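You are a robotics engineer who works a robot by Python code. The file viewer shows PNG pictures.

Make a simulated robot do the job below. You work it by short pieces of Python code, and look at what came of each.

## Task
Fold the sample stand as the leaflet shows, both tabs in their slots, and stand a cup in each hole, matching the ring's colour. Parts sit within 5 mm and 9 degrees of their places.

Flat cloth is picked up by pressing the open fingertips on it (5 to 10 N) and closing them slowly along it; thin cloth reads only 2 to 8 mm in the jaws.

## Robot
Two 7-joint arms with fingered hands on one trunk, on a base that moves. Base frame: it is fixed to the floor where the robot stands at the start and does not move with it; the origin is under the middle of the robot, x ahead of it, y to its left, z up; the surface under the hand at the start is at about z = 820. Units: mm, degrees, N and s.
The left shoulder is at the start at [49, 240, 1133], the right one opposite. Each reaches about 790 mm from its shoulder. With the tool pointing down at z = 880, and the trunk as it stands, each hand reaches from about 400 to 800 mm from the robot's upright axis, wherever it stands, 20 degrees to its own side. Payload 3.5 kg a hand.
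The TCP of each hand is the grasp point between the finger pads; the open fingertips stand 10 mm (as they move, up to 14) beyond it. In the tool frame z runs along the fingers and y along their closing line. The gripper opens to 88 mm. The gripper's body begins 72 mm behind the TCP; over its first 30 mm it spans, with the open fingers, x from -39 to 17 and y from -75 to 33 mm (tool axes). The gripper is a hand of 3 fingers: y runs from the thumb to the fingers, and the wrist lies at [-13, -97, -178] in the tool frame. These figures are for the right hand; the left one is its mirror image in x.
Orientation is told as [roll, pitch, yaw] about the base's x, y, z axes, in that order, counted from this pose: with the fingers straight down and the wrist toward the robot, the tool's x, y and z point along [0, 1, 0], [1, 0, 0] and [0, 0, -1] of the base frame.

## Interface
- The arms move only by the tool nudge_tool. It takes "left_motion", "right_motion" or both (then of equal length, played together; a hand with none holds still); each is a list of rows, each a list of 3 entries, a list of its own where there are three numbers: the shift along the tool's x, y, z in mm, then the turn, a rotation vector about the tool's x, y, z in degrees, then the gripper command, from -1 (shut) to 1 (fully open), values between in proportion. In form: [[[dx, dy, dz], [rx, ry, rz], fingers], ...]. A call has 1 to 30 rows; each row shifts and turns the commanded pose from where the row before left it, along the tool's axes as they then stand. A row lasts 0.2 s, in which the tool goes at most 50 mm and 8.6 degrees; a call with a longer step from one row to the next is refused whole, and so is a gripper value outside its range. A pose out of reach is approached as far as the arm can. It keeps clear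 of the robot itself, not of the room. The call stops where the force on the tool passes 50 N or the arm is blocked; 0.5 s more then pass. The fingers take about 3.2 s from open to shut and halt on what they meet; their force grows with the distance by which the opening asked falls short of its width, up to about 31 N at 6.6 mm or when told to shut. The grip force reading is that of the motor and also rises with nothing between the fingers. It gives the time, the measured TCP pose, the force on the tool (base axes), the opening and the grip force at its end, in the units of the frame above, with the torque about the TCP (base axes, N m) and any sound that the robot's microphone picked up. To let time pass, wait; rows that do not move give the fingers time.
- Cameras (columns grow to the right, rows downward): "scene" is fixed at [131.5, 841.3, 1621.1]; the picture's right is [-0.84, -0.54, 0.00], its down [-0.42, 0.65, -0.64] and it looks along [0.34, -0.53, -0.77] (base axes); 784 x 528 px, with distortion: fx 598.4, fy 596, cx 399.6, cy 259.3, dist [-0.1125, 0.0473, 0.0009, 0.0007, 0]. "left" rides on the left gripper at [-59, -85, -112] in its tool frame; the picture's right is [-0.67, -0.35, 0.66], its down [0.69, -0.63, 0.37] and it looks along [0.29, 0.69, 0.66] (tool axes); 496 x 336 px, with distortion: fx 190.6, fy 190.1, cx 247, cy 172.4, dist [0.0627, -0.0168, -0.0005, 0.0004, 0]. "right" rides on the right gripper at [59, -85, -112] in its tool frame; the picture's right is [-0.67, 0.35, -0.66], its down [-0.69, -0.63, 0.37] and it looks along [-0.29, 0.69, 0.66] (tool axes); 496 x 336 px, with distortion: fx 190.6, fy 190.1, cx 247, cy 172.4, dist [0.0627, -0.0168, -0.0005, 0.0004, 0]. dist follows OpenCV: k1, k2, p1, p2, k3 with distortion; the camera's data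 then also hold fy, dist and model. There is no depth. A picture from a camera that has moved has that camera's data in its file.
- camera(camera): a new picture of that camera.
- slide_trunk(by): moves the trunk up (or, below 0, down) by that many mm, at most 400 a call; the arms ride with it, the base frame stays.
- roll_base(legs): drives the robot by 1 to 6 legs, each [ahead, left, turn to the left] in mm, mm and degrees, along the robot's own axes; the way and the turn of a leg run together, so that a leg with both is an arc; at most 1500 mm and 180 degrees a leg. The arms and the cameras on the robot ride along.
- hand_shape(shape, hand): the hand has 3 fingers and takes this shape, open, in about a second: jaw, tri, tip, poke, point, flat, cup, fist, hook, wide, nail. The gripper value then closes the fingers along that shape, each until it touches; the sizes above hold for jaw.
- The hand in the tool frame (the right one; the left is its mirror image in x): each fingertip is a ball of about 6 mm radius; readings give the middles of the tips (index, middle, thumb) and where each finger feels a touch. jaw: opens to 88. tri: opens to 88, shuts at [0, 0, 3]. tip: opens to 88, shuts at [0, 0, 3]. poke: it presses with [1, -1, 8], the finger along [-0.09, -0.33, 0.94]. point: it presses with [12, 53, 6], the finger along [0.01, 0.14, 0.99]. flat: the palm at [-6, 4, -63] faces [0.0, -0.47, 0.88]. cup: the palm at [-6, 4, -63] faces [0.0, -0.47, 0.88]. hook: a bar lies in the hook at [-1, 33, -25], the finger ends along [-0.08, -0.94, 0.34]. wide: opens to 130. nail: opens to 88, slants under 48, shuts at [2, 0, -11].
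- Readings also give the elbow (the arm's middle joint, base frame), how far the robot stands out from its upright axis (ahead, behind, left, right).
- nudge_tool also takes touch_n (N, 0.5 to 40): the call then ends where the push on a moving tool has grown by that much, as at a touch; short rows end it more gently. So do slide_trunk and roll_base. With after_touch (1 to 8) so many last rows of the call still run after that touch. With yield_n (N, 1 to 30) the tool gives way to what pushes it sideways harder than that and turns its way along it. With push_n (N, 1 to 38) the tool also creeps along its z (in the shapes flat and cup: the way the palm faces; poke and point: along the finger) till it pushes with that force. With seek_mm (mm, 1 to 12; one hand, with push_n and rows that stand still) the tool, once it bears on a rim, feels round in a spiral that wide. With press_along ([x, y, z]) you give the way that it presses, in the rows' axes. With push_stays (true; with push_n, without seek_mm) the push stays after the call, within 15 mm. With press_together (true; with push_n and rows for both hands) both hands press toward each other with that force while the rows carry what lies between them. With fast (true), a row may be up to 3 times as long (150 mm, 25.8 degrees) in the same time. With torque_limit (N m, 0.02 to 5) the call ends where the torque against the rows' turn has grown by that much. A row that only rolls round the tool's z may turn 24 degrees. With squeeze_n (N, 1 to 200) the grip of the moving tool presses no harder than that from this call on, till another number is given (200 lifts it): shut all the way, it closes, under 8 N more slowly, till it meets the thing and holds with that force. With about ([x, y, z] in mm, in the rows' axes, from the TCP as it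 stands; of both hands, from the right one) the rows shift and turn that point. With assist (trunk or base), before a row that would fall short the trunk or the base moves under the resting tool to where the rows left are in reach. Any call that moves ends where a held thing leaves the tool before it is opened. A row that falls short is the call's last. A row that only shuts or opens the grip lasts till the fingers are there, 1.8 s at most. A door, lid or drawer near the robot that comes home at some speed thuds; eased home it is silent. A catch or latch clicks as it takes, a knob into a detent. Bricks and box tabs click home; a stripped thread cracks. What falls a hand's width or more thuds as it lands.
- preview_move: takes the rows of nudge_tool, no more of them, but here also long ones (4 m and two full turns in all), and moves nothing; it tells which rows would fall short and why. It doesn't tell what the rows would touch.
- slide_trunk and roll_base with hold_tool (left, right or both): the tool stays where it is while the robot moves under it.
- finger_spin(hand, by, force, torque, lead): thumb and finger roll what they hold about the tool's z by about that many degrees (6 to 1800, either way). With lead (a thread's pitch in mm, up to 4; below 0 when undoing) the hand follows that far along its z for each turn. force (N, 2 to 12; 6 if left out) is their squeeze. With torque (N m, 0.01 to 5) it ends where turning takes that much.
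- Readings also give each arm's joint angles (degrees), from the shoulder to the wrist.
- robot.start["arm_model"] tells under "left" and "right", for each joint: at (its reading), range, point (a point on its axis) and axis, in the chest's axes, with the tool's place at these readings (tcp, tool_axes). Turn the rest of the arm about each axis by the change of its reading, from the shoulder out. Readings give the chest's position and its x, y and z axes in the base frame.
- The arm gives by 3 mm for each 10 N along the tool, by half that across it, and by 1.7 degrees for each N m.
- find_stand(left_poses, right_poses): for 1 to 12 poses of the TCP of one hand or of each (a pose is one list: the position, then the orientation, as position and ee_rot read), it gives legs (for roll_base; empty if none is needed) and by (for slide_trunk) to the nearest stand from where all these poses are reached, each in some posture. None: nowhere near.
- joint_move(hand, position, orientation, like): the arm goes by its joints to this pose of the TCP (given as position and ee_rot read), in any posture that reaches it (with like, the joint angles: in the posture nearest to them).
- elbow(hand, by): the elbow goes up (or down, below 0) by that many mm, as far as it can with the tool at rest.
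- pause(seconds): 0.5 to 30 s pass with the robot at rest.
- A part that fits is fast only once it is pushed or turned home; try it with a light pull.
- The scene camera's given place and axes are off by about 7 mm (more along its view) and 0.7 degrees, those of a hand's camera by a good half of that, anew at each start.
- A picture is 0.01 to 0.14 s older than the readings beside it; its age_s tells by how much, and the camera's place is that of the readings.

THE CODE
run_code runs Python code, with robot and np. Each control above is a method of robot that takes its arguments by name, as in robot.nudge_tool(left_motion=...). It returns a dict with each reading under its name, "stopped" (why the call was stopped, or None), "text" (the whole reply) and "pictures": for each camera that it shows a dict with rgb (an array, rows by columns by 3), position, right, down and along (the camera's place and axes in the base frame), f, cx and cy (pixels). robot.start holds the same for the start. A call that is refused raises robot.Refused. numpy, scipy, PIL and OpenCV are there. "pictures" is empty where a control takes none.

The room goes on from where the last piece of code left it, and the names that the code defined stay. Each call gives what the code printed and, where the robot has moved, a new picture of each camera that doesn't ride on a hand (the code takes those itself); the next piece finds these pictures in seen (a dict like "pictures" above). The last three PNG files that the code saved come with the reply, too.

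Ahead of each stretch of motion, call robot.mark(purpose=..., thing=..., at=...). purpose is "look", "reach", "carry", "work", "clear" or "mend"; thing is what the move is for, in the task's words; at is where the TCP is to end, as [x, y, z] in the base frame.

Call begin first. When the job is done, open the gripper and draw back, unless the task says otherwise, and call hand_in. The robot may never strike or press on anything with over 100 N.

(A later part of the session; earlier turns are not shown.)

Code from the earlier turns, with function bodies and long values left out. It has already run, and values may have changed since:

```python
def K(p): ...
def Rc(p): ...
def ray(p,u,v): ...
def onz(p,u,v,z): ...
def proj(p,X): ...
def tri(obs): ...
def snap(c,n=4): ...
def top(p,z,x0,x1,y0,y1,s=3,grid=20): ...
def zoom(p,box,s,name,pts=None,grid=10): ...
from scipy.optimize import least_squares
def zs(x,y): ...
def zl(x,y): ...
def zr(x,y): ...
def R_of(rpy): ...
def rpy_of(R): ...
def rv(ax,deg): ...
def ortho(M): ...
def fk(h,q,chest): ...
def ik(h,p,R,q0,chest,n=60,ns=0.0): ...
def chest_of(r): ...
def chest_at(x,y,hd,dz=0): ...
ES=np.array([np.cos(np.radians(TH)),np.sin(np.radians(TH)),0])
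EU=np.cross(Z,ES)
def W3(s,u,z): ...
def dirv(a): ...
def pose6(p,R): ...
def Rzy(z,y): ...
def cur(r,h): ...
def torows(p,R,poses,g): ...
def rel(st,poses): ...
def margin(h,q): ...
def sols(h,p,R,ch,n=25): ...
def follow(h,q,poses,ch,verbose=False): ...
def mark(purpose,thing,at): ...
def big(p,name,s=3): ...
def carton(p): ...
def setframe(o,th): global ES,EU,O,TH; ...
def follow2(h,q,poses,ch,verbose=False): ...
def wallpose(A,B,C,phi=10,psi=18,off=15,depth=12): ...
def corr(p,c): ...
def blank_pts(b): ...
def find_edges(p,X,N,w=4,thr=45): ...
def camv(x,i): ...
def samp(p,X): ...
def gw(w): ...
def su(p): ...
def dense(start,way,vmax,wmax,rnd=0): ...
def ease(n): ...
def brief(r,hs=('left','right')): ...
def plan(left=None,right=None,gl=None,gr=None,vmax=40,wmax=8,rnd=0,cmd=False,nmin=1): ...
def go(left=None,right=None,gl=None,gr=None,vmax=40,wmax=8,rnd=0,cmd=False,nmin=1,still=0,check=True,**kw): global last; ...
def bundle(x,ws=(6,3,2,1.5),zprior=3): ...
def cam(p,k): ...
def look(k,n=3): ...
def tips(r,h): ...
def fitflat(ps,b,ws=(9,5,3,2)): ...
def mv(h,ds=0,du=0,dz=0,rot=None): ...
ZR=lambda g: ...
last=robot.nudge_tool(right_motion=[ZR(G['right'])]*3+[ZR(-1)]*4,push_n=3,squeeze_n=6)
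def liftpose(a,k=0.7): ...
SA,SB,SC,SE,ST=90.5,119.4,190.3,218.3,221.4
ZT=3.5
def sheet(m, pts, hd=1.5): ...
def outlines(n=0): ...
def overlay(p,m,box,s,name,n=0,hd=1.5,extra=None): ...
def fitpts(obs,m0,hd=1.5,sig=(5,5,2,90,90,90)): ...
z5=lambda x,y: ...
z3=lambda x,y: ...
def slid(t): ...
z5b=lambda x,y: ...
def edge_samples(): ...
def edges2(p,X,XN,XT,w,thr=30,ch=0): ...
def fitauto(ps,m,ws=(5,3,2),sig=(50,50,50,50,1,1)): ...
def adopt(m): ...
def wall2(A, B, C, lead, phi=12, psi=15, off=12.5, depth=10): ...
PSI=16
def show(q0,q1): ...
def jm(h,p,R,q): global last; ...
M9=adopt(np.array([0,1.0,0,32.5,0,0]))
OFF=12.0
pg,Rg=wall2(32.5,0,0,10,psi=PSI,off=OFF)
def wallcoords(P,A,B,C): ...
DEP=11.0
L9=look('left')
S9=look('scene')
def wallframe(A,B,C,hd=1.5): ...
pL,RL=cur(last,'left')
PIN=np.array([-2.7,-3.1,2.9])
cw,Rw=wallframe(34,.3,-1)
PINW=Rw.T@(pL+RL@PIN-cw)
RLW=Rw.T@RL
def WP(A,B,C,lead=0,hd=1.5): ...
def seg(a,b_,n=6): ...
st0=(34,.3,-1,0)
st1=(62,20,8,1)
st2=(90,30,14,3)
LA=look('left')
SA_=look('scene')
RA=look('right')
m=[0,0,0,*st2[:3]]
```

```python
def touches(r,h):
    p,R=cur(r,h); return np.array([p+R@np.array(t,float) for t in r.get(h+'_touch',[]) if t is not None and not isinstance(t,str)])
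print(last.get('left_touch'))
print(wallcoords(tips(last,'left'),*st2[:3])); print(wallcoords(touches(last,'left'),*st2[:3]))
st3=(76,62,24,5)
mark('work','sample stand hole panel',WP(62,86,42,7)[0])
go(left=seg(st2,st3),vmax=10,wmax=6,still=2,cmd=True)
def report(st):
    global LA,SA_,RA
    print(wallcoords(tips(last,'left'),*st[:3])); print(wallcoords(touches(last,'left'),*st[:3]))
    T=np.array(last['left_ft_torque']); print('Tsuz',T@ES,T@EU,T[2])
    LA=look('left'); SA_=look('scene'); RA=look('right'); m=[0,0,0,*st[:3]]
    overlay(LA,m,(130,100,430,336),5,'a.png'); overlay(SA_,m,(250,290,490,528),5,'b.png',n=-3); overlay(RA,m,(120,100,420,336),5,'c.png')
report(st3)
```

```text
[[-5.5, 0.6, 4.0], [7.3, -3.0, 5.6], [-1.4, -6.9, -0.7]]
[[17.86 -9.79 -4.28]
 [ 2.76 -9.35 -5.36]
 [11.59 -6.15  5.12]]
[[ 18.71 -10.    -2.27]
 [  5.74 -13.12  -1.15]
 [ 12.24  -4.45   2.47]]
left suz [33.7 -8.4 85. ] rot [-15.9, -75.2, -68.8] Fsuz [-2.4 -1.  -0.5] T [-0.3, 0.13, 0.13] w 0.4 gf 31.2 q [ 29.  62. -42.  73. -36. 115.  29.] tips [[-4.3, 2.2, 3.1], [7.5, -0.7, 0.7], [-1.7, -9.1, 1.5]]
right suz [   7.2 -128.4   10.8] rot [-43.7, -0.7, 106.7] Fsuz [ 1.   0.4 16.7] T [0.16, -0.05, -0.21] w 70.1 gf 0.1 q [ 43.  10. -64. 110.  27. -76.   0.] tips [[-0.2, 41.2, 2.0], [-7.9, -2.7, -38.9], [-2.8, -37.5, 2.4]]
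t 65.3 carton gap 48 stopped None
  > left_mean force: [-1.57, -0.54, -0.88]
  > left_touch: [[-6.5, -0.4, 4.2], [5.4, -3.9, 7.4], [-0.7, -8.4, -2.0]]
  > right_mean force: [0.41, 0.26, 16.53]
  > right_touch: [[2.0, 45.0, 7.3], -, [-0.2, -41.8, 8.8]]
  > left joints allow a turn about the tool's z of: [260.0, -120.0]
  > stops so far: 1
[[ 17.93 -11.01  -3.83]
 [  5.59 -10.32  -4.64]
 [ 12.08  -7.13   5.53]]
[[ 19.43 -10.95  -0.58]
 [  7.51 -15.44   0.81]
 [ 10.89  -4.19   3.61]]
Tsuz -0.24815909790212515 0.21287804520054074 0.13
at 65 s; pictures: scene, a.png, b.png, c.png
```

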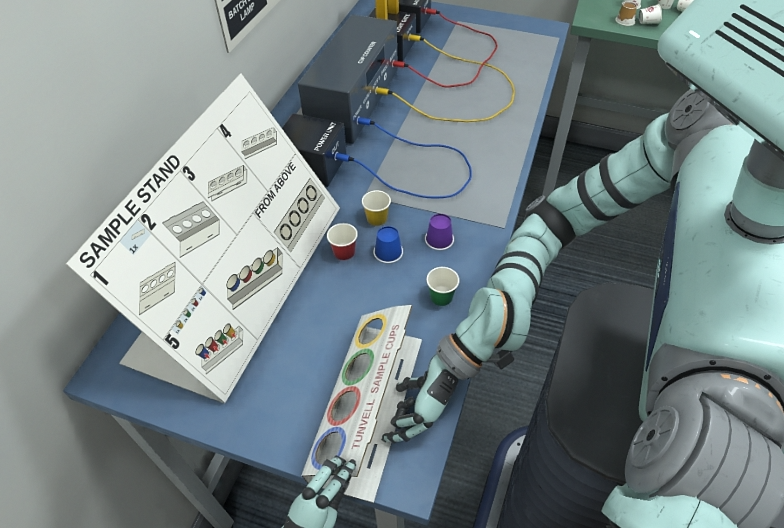

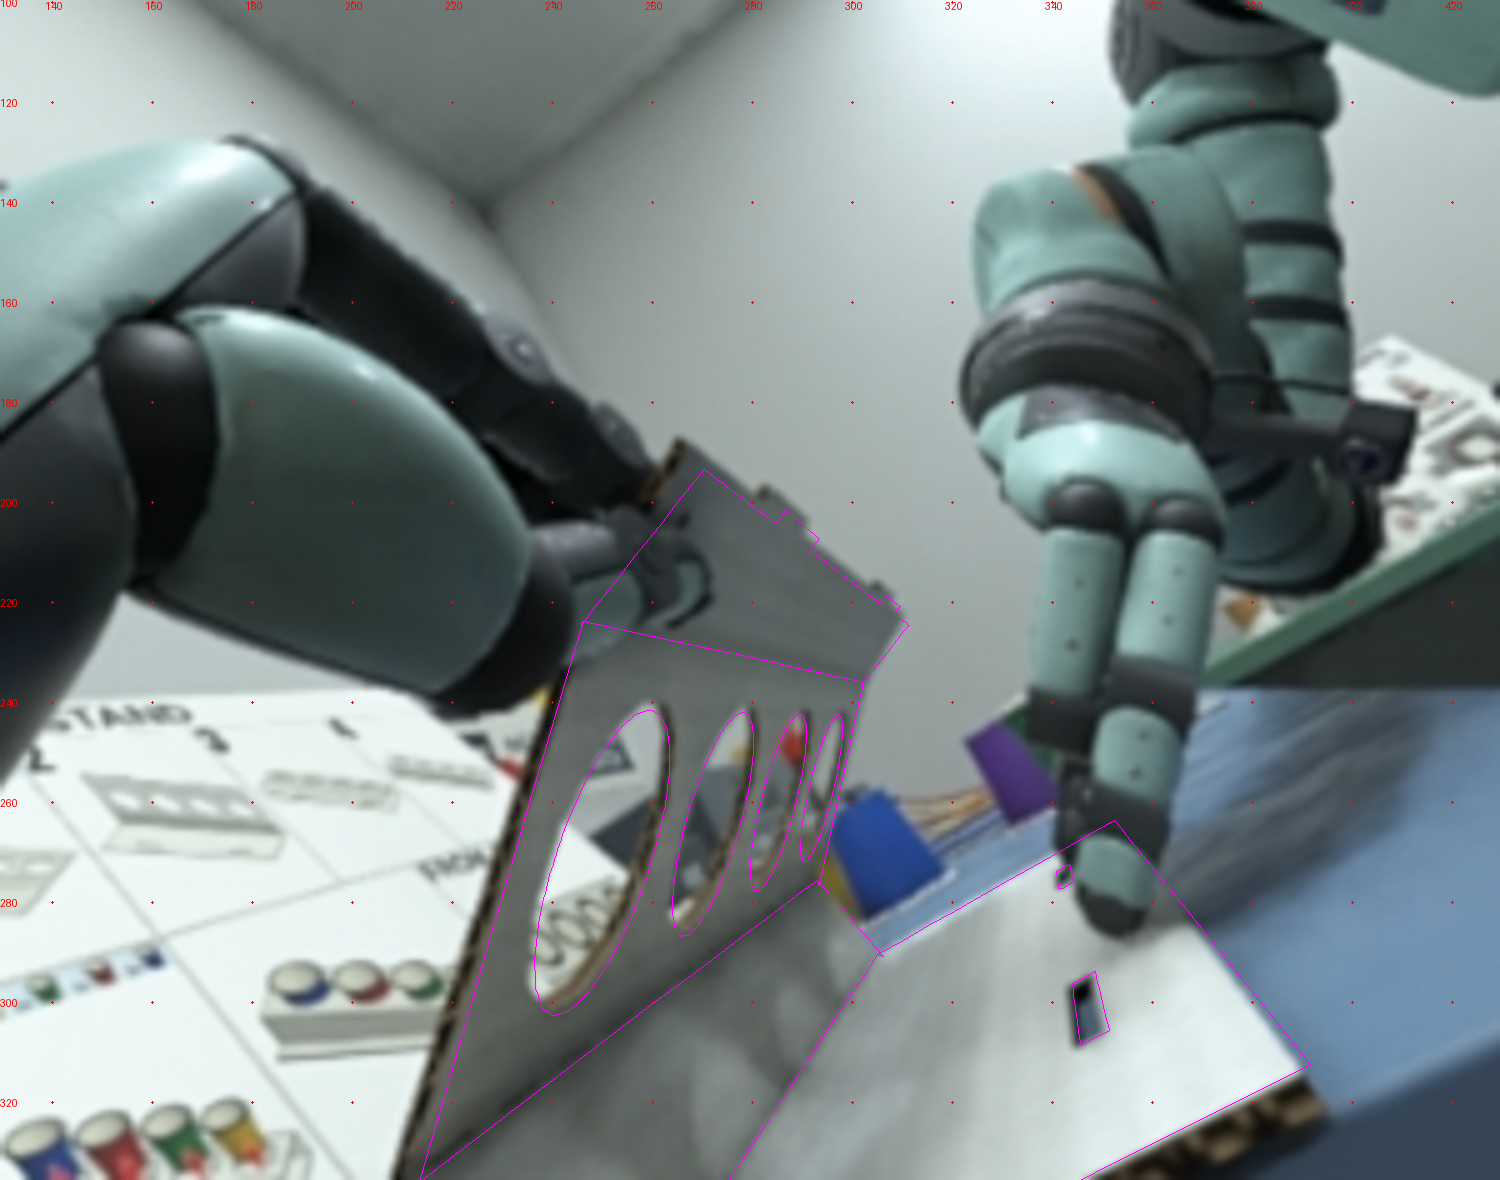

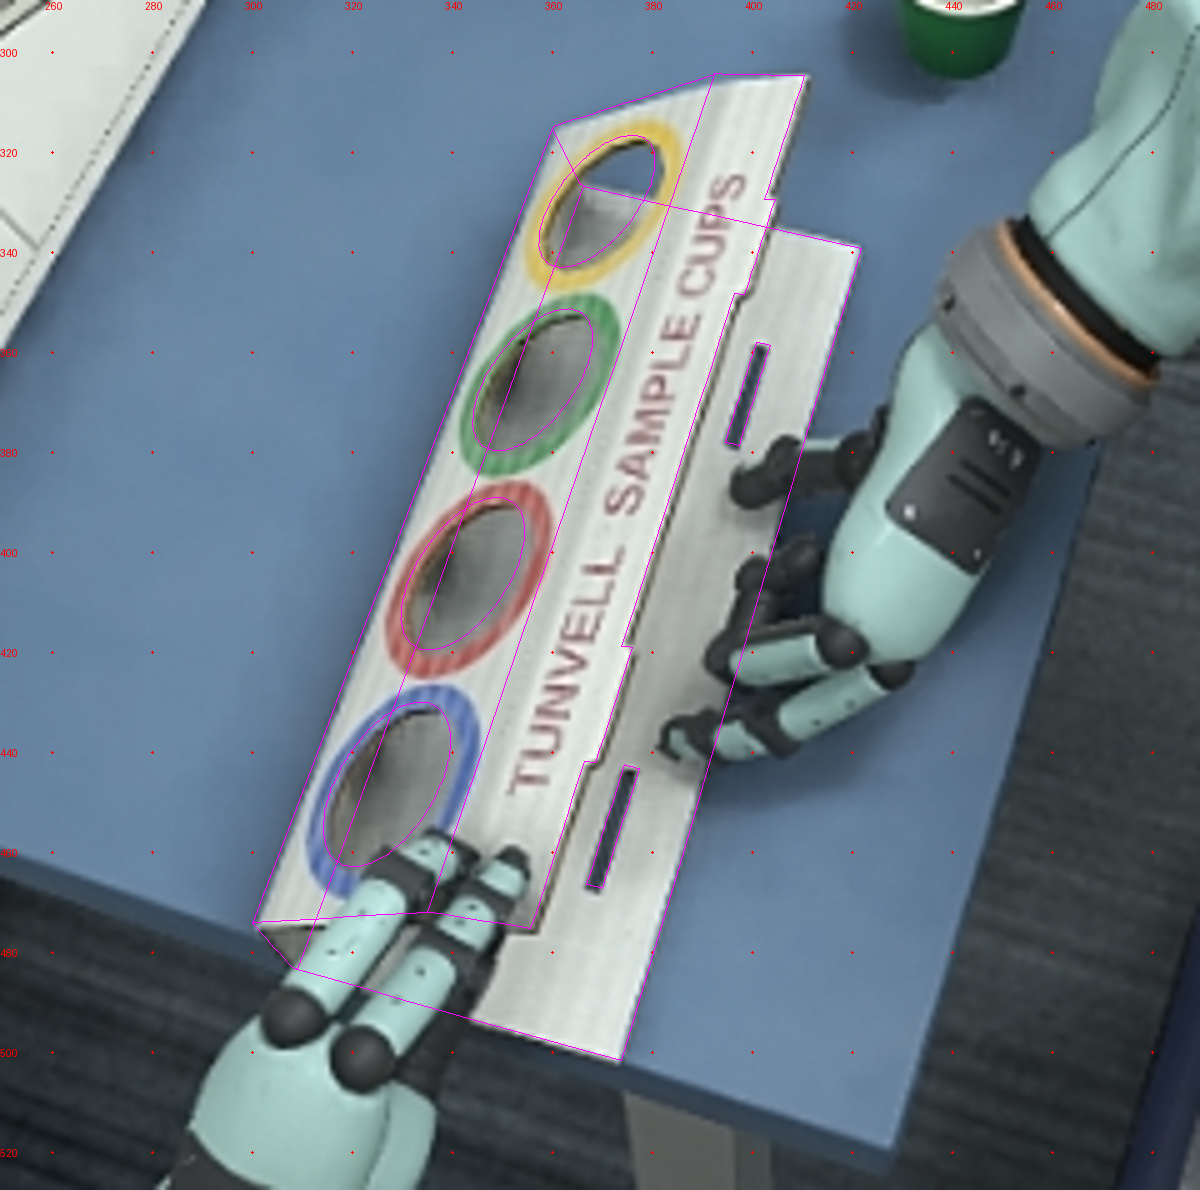

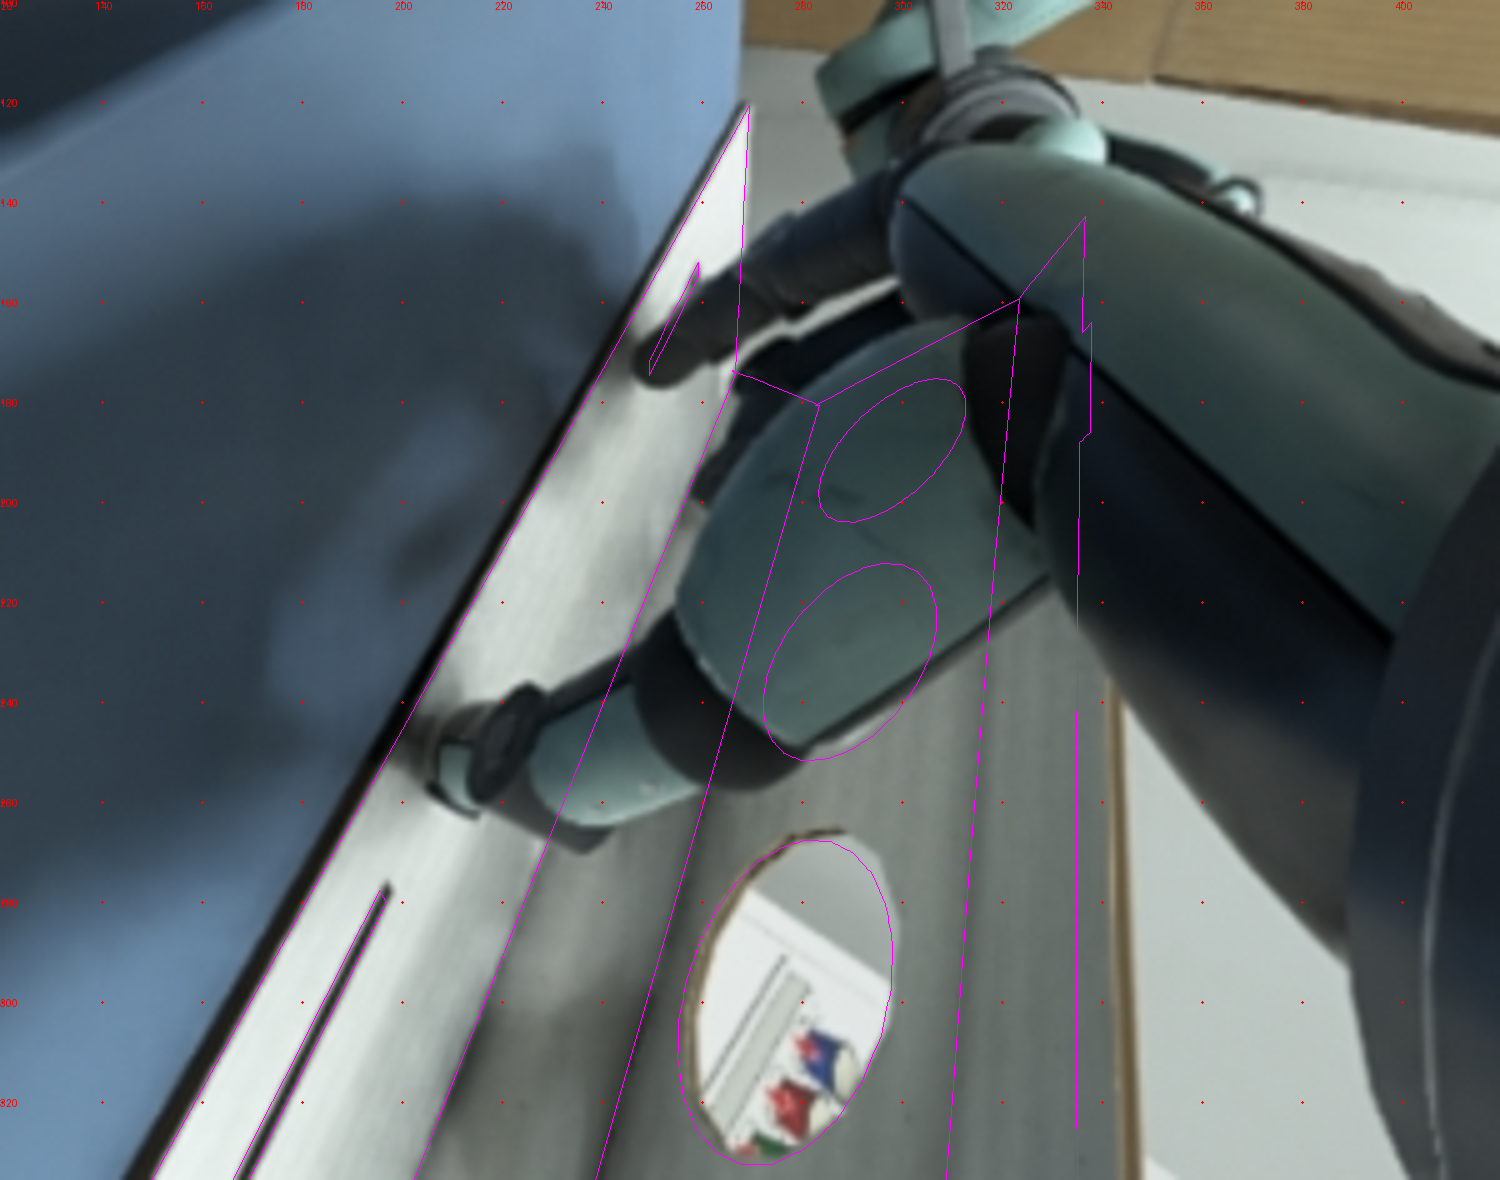

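```python
zL=lambda x,y:(130+x/5-.5,100+y/5-.5); zS=lambda x,y:(250+x/5-.5,290+y/5-.5); zR=lambda x,y:(120+x/5-.5,100+y/5-.5)
def fitmix(obs,lines,m0,hd=1.5,sig=(2,2,.5,90,90,90)):
    def f(m):
        out=[proj(p,sheet(m,[q],hd))[0]-uv for p,q,uv in obs]
        for p,(s,n),uv in lines:
            a,b_=sheet(m,[(s,0,n),(s,-260,n)],hd); nn=np.cross(a-p['position'],b_-p['position']); nn/=np.linalg.norm(nn)
            out.append([nn@ray(p,*uv)*p['f']])
        return np.concatenate(out+[(m-np.array(m0))/np.array(sig)])
    s=least_squares(f,np.array(m0,float),loss='soft_l1'); print(hd,s.x,'W',s.x[3:].sum().round(1),'cost',round(s.cost,2),'res',s.fun[:-6].round(1)); return s.x
obs=[(LA,(SE,0,0),zL(690,447)),(LA,(SE,-260,0),zL(899,609)),(LA,(SB,-260,0),zL(822,884)),(LA,(SA,-260,0),zL(879,953)),(LA,(0,0,0),zL(1308,1072)),(LA,(SB,0,0),zL(418,1172)),
(SA_,(SE,-260,-3),zS(806,75)),(SA_,(SE,0,-3),zS(533,933)),(SA_,(0,0,0),zS(622,1061)),(SA_,(0,-260,0),zS(861,248)),(SA_,(155,-99,-3),zS(460,574)),(SA_,(155,-161,-3),zS(533,381)),(SA_,(155,-223,-3),zS(598,203))]
lines=[(RA,(SE,0),zR(1112,900)),(RA,(SE,-3),zR(1127,900))]
for hd in (0,1.5,3): fitmix(obs,lines,[0,0,0,76,62,20],hd)
last=robot.pause(seconds=1); brief(last)
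```

```text
0 [ 0.34  1.7  -0.1  83.2  51.2  34.77] W 169.2 cost 7.0 res [ 0.3 -0.4  1.2  1.3 -0.5 -2.3 -0.3  0.6  0.7 -0.  -1.5 -0.5  0.3 -0.1 -0.3 -0.4 -0.8  0.4 -0.1  0.1  0.3 -0.6 -0.2 -1.  -0.2 -1.2 -0.4  1. ]
1.5 [ 0.41  1.32 -0.02 81.75 53.81 25.05] W 160.6 cost 5.53 res [ 0.   0.   0.9  1.5  0.1 -1.6 -0.5  0.6  0.4 -0.2  0.4  1.5 -0.4 -0.4 -0.9 -0.8 -0.8  0.1 -0.3 -0.2  1.   0.3  0.4  0.   0.3 -0.1 -0.6  0.5]
3 [ 0.39  1.02  0.05 81.   55.03 17.34] W 153.4 cost 12.9 res [-0.4  0.5  0.6  1.7  0.9 -1.  -0.6  0.7  0.3 -0.4  2.8  3.  -1.1 -0.7 -1.5 -1.2 -0.7 -0.1 -0.5 -0.4  1.8  1.2  1.1  1.   0.9  0.9 -0.8  0. ]
left suz [33.9 -8.5 85.1] rot [-16.0, -75.2, -68.7] Fsuz [-2.   0.8 -1.8] T [-0.32, 0.14, 0.17] w 0.4 gf 30.8 q [ 29.  62. -42.  73. -36. 115.  30.] tips [[-4.3, 2.2, 3.1], [7.5, -0.7, 0.7], [-1.7, -9.1, 1.5]]
right suz [   7.  -128.7   11. ] rot [-43.5, -0.8, 106.8] Fsuz [ 0.  -1.3 16. ] T [0.24, 0.01, -0.1] w 70.5 gf 0.0 q [ 43.  10. -64. 110.  27. -76.   0.] tips [[-0.7, 40.9, 2.8], [-7.9, -2.7, -38.9], [-3.0, -37.4, 1.6]]
t 66.3 carton gap 49 stopped None
  > left_mean force: [-1.59, 0.59, -0.99]
  > left_touch: [[-5.8, -1.0, 3.6], [5.2, -3.0, 7.0], [-1.0, -8.1, -1.9]]
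  > right_mean force: [0.52, 0.23, 16.31]
  > right_touch: [[2.0, 45.2, 8.3], -, [0.2, -42.4, 9.2]]
  > stops so far: 1
at 66 s; pictures: scene
```

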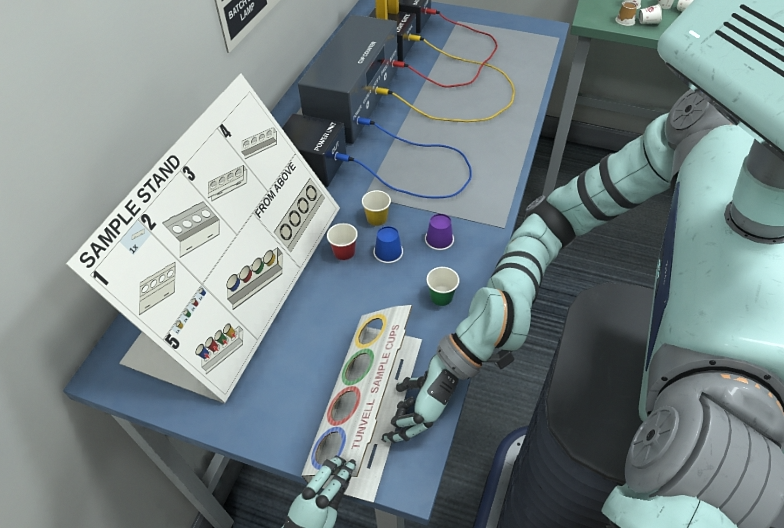

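```python
st4=(60,90,42,8)
go(left=seg(st3,st4),vmax=10,wmax=6,still=0,cmd=True)
print(wallcoords(touches(last,'left'),*st4[:3])); T=np.array(last['left_ft_torque']); print('Tsuz',T@ES,T@EU,T[2])
st5=(60,92,62,11)
if not last['stopped']:
    mark('work','sample stand tab wall',WP(90,90,90,15)[0])
    go(left=seg(st4,st5),vmax=10,wmax=6,still=2,cmd=True)
report(st5)
```

```text
left suz [29.  -7.6 63.7] rot [55.7, -55.0, -135.8] Fsuz [-1.9  1.9 -1.2] T [-0.36, 0.19, -0.01] w 0.4 gf 31.0 q [ 30.  61. -39.  72. -55. 124.  -4.] tips [[-5.0, 2.4, 4.2], [10.4, -2.1, 0.7], [-0.9, -8.5, 1.6]]
right suz [   7.2 -128.8   11. ] rot [-43.5, -0.8, 106.8] Fsuz [ 1.  -0.4 16. ] T [0.21, -0.03, -0.11] w 70.4 gf 0.1 q [ 43.  10. -64. 110.  27. -76.   0.] tips [[-0.7, 40.9, 2.8], [-7.9, -2.7, -38.9], [-3.0, -37.4, 1.6]]
t 68.4 carton gap 53 stopped None
  > left_touch: [[-6.3, 0.8, 4.1], [6.7, -3.6, 6.0], [-0.4, -8.4, -2.2]]
  > right_touch: [[2.5, 44.3, 8.4], -, [-0.4, -42.5, 9.1]]
  > left joints allow a turn about the tool's z of: [230.0, -150.0]
  > stops so far: 1
[[ 20.62 -10.47  -1.9 ]
 [  7.16 -13.65  -1.02]
 [ 11.4   -3.26   2.83]]
Tsuz -0.2877395344299953 0.2879339513256636 -0.01
left suz [28.7 -8.4 57. ] rot [68.7, -31.5, -144.9] Fsuz [-1.2  2.8 -3. ] T [-0.27, 0.16, -0.11] w 0.4 gf 30.7 q [ 29.  63. -36.  76. -63. 122. -24.] tips [[-5.0, 2.4, 4.2], [10.4, -2.1, 0.7], [0.2, -9.2, 2.5]]
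right suz [   7.3 -128.7   10.9] rot [-43.6, -0.7, 106.8] Fsuz [ 1.7 -1.7 16.8] T [0.36, 0.03, -0.04] w 70.1 gf 0.0 q [ 43.  10. -64. 110.  27. -76.   0.] tips [[-0.4, 40.8, 2.3], [-7.9, -2.7, -38.9], [-3.0, -37.4, 1.6]]
t 70.4 carton gap 45 stopped None
  > left_mean force: [-2.08, 0.57, -1.94]
  > left_touch: [[-5.6, 0.9, 3.5], [7.2, -3.1, 6.0], [0.8, -7.8, -1.9]]
  > right_mean force: [1.69, 0.02, 16.82]
  > right_touch: [[2.1, 45.3, 7.7], -, [0.1, -41.9, 8.6]]
  > left joints allow a turn about the tool's z of: [190.0, -280.0]
  > stops so far: 1
[[ 19.03 -11.99  -3.99]
 [  2.84 -10.52  -6.3 ]
 [  9.68  -8.36   4.01]]
[[ 18.95 -10.82  -2.68]
 [  5.86 -14.64  -2.66]
 [  9.29  -4.69   1.17]]
Tsuz -0.21063114483956374 0.2326682634644758 -0.11
at 70 s; pictures: scene, a.png, b.png, c.png
```

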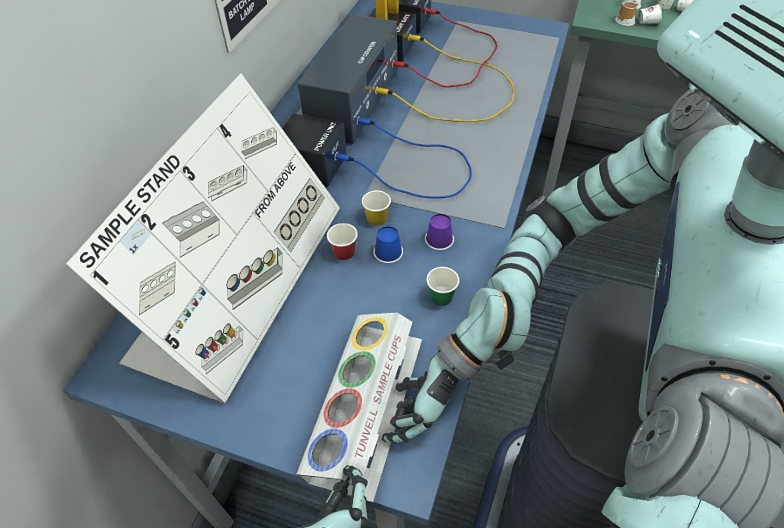

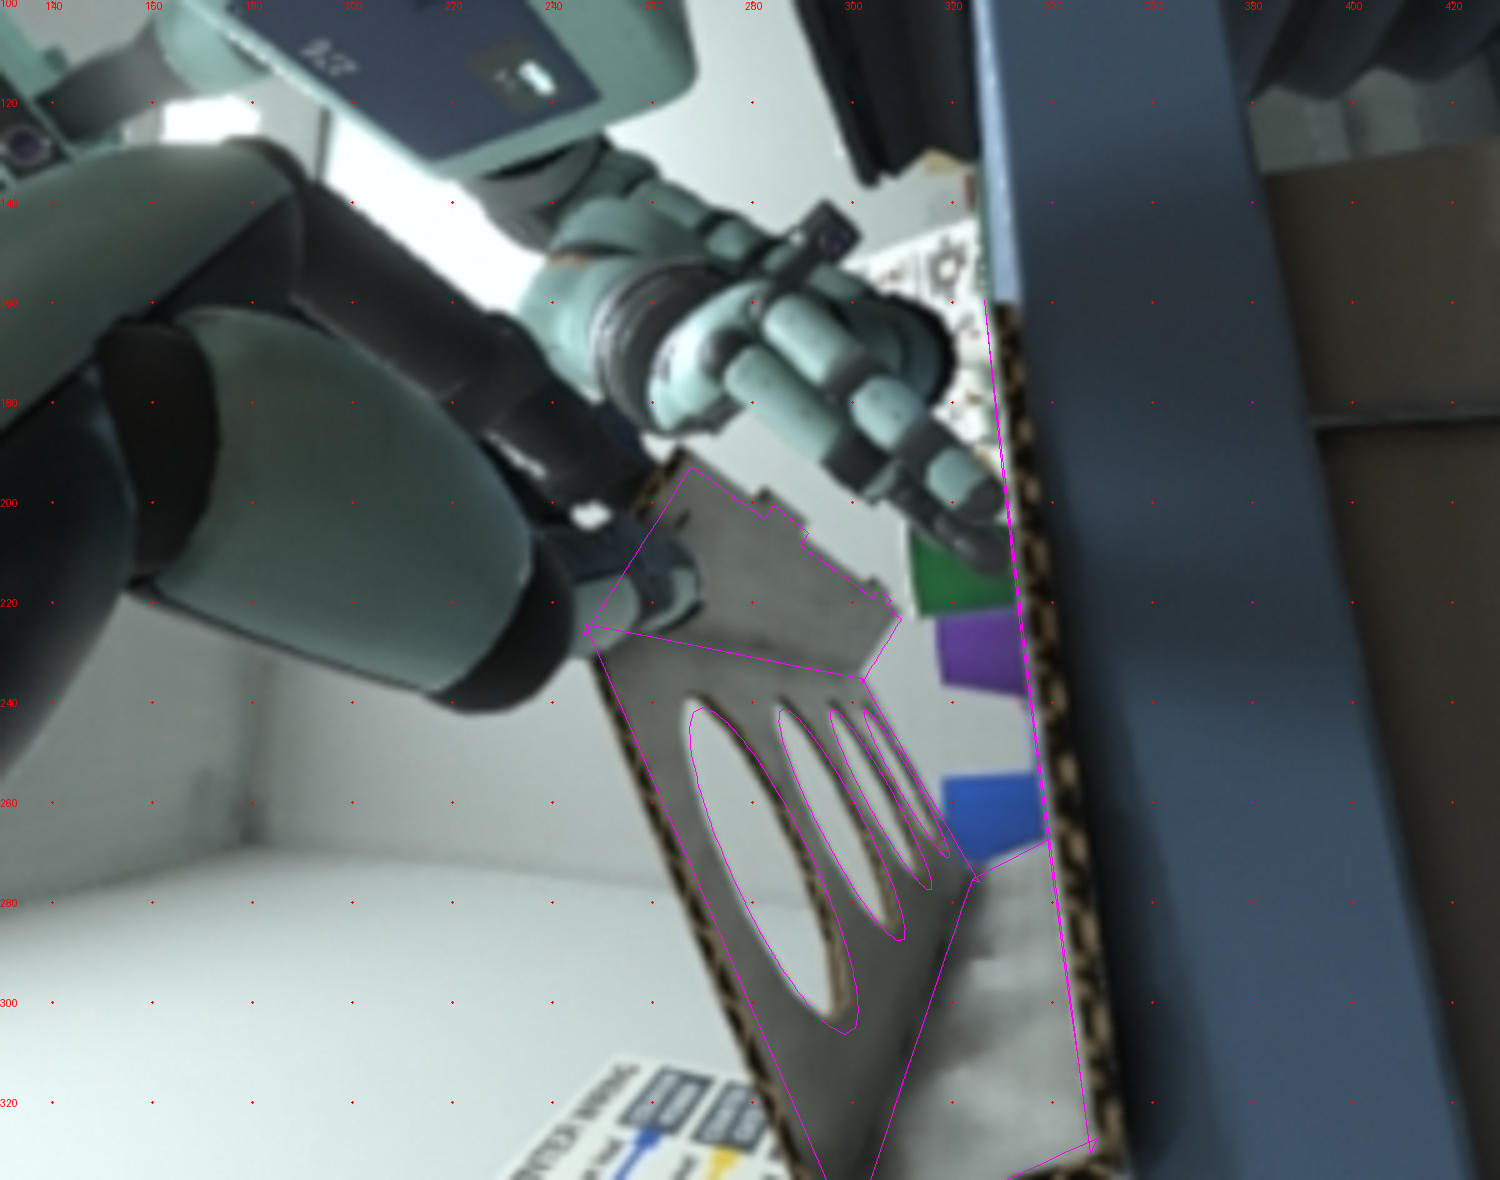

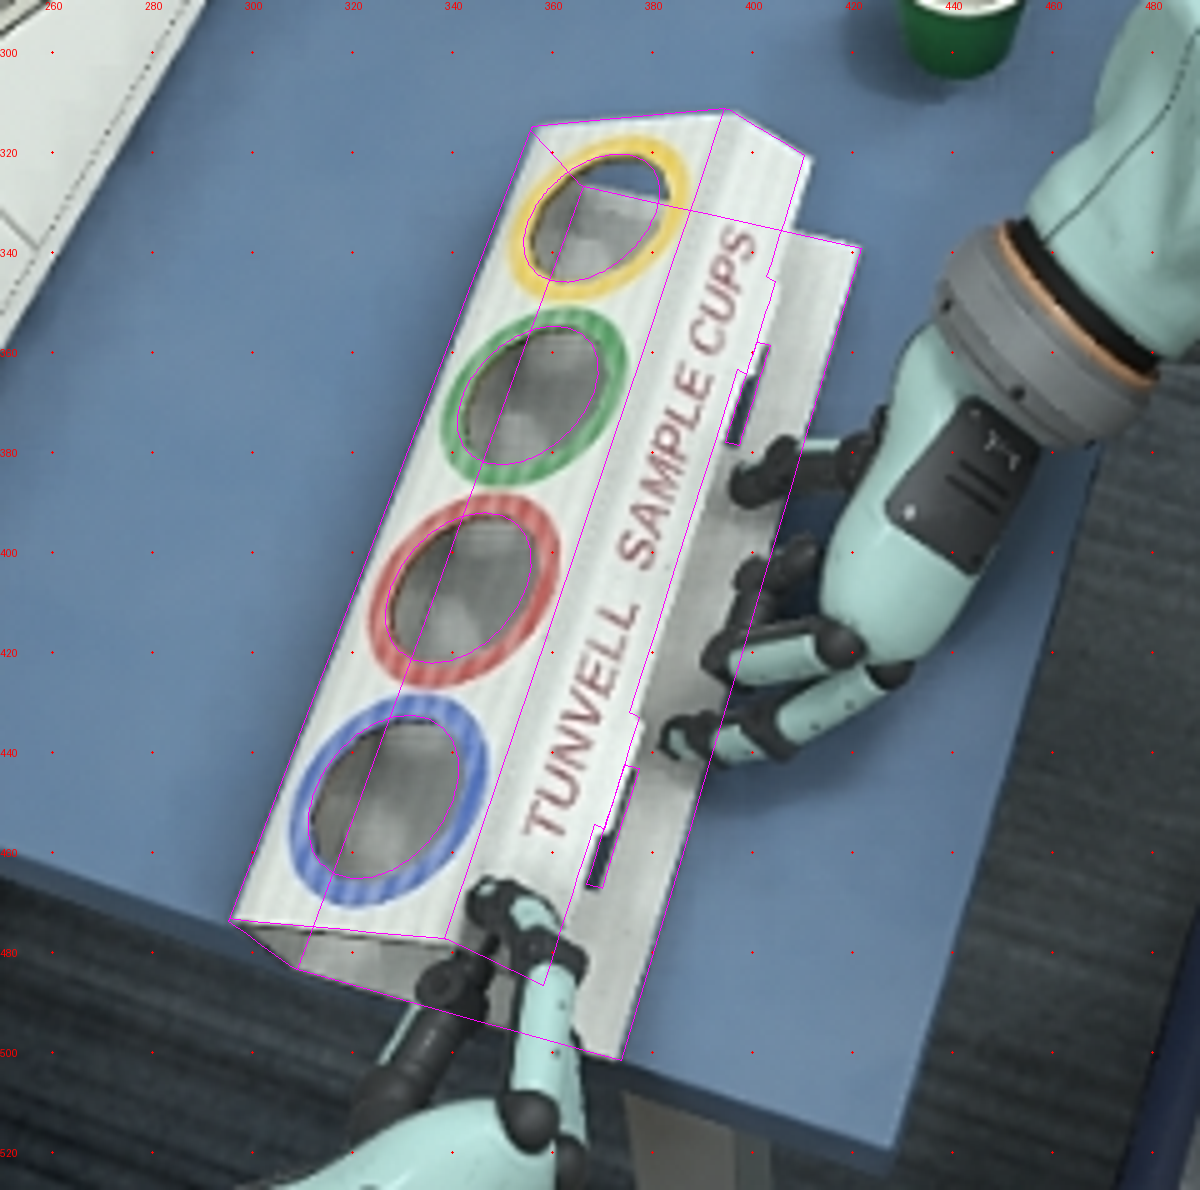

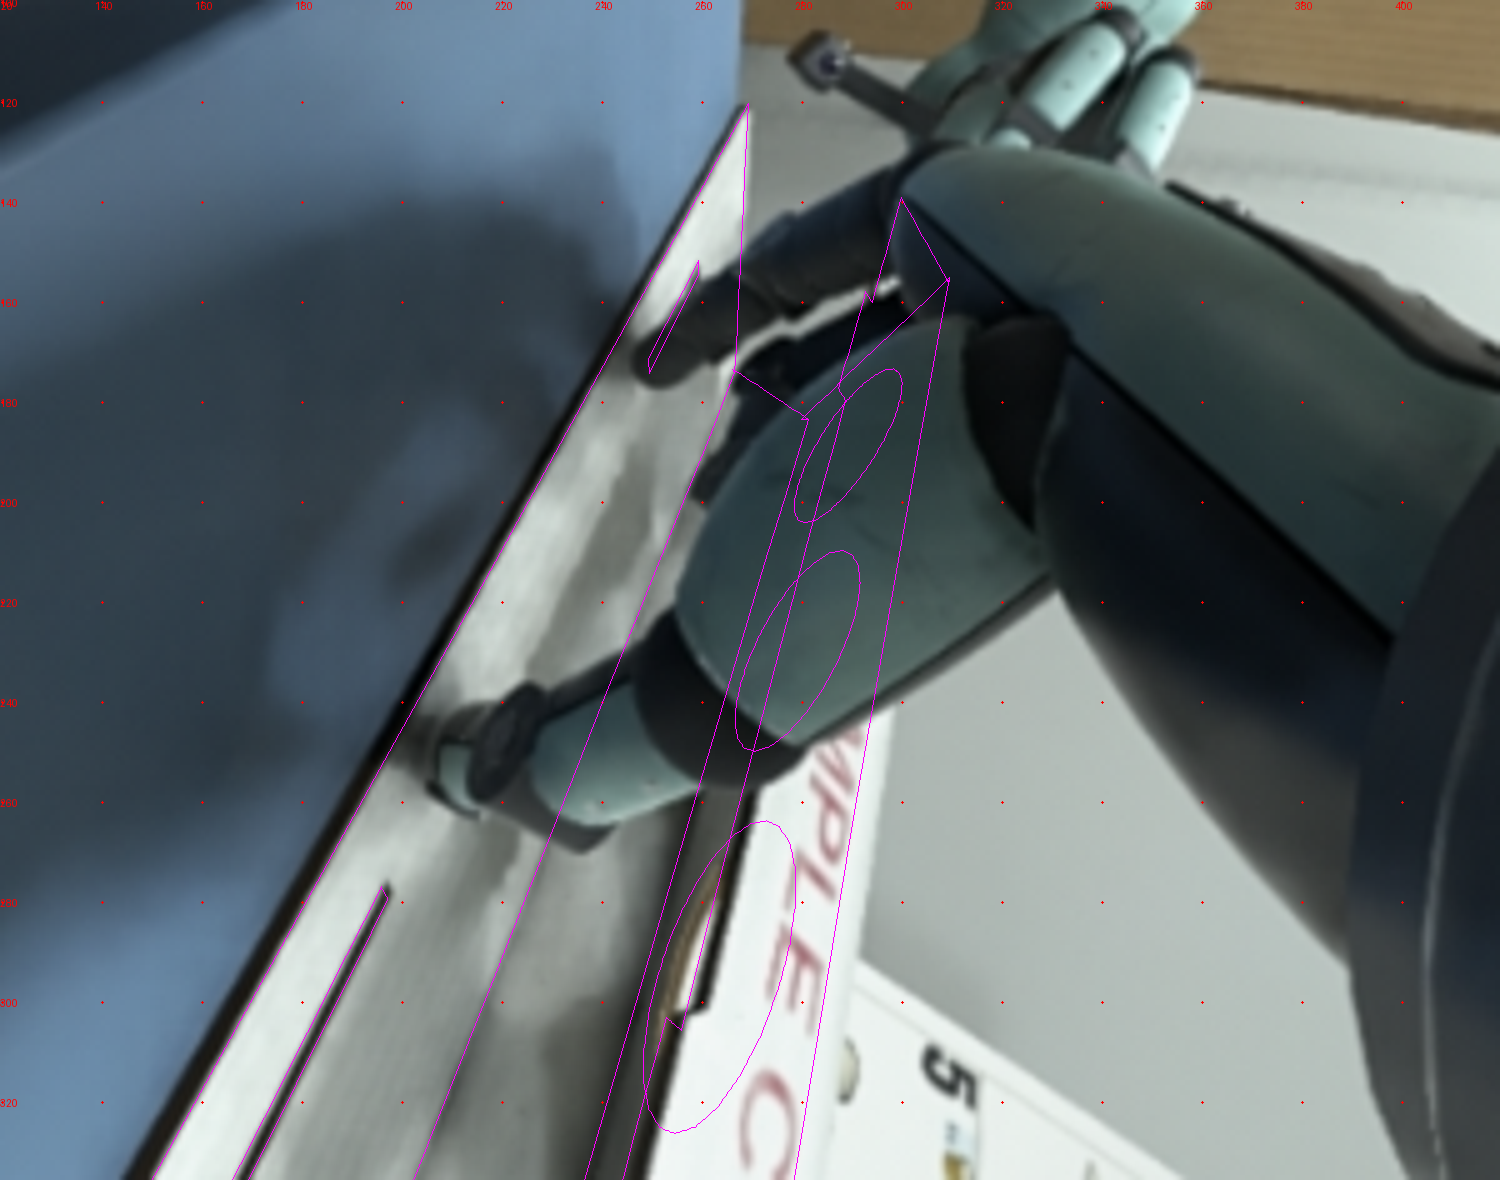

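```python
st6=(68,90,86,12); st7=(82,90,90,13)
go(left=seg(st5,st6)+seg(st6,st7),vmax=8,wmax=6,still=2,cmd=True)
report(st7)
```

```text
left suz [16.7 -8.  28.2] rot [83.2, 16.6, -146.6] Fsuz [ 0.2  1.7 -1.1] T [-0.1, 0.15, -0.19] w 0.4 gf 30.1 q [ 16.  67. -26.  90. -70. 100. -56.] tips [[-5.2, 2.7, 3.5], [9.6, -0.8, 1.4], [1.2, -8.9, 2.3]]
right suz [   6.6 -129.    11.4] rot [-43.6, -0.7, 106.8] Fsuz [-0.1 -1.4 18.6] T [0.2, -0.06, -0.25] w 69.8 gf 0.0 q [ 43.  10. -64. 110.  27. -76.   0.] tips [[-0.4, 40.8, 2.3], [-7.9, -2.7, -38.9], [-2.8, -37.5, 1.6]]
t 73.3 carton gap 25 stopped None
  > left_mean force: [-0.46, 1.83, -1.96]
  > left_touch: [[-6.0, 0.1, 4.3], [8.2, -3.4, 6.0], [1.2, -8.3, -1.7]]
  > right_mean force: [0.77, -1.04, 18.41]
  > right_touch: [[2.8, 45.5, 8.2], -, [0.0, -42.3, 10.1]]
  > left joints allow a turn about the tool's z of: [340.0, -340.0]
  > stops so far: 1
[[ 19.31 -11.03  -5.14]
 [  4.27 -10.96  -8.24]
 [  8.64  -8.02   2.22]]
[[ 19.02 -10.93  -2.32]
 [  4.79 -14.34  -3.97]
 [  8.61  -4.41   0.4 ]]
Tsuz -0.05118594854759488 0.17285831964728504 -0.19
at 73 s; pictures: scene, a.png, b.png, c.png
```

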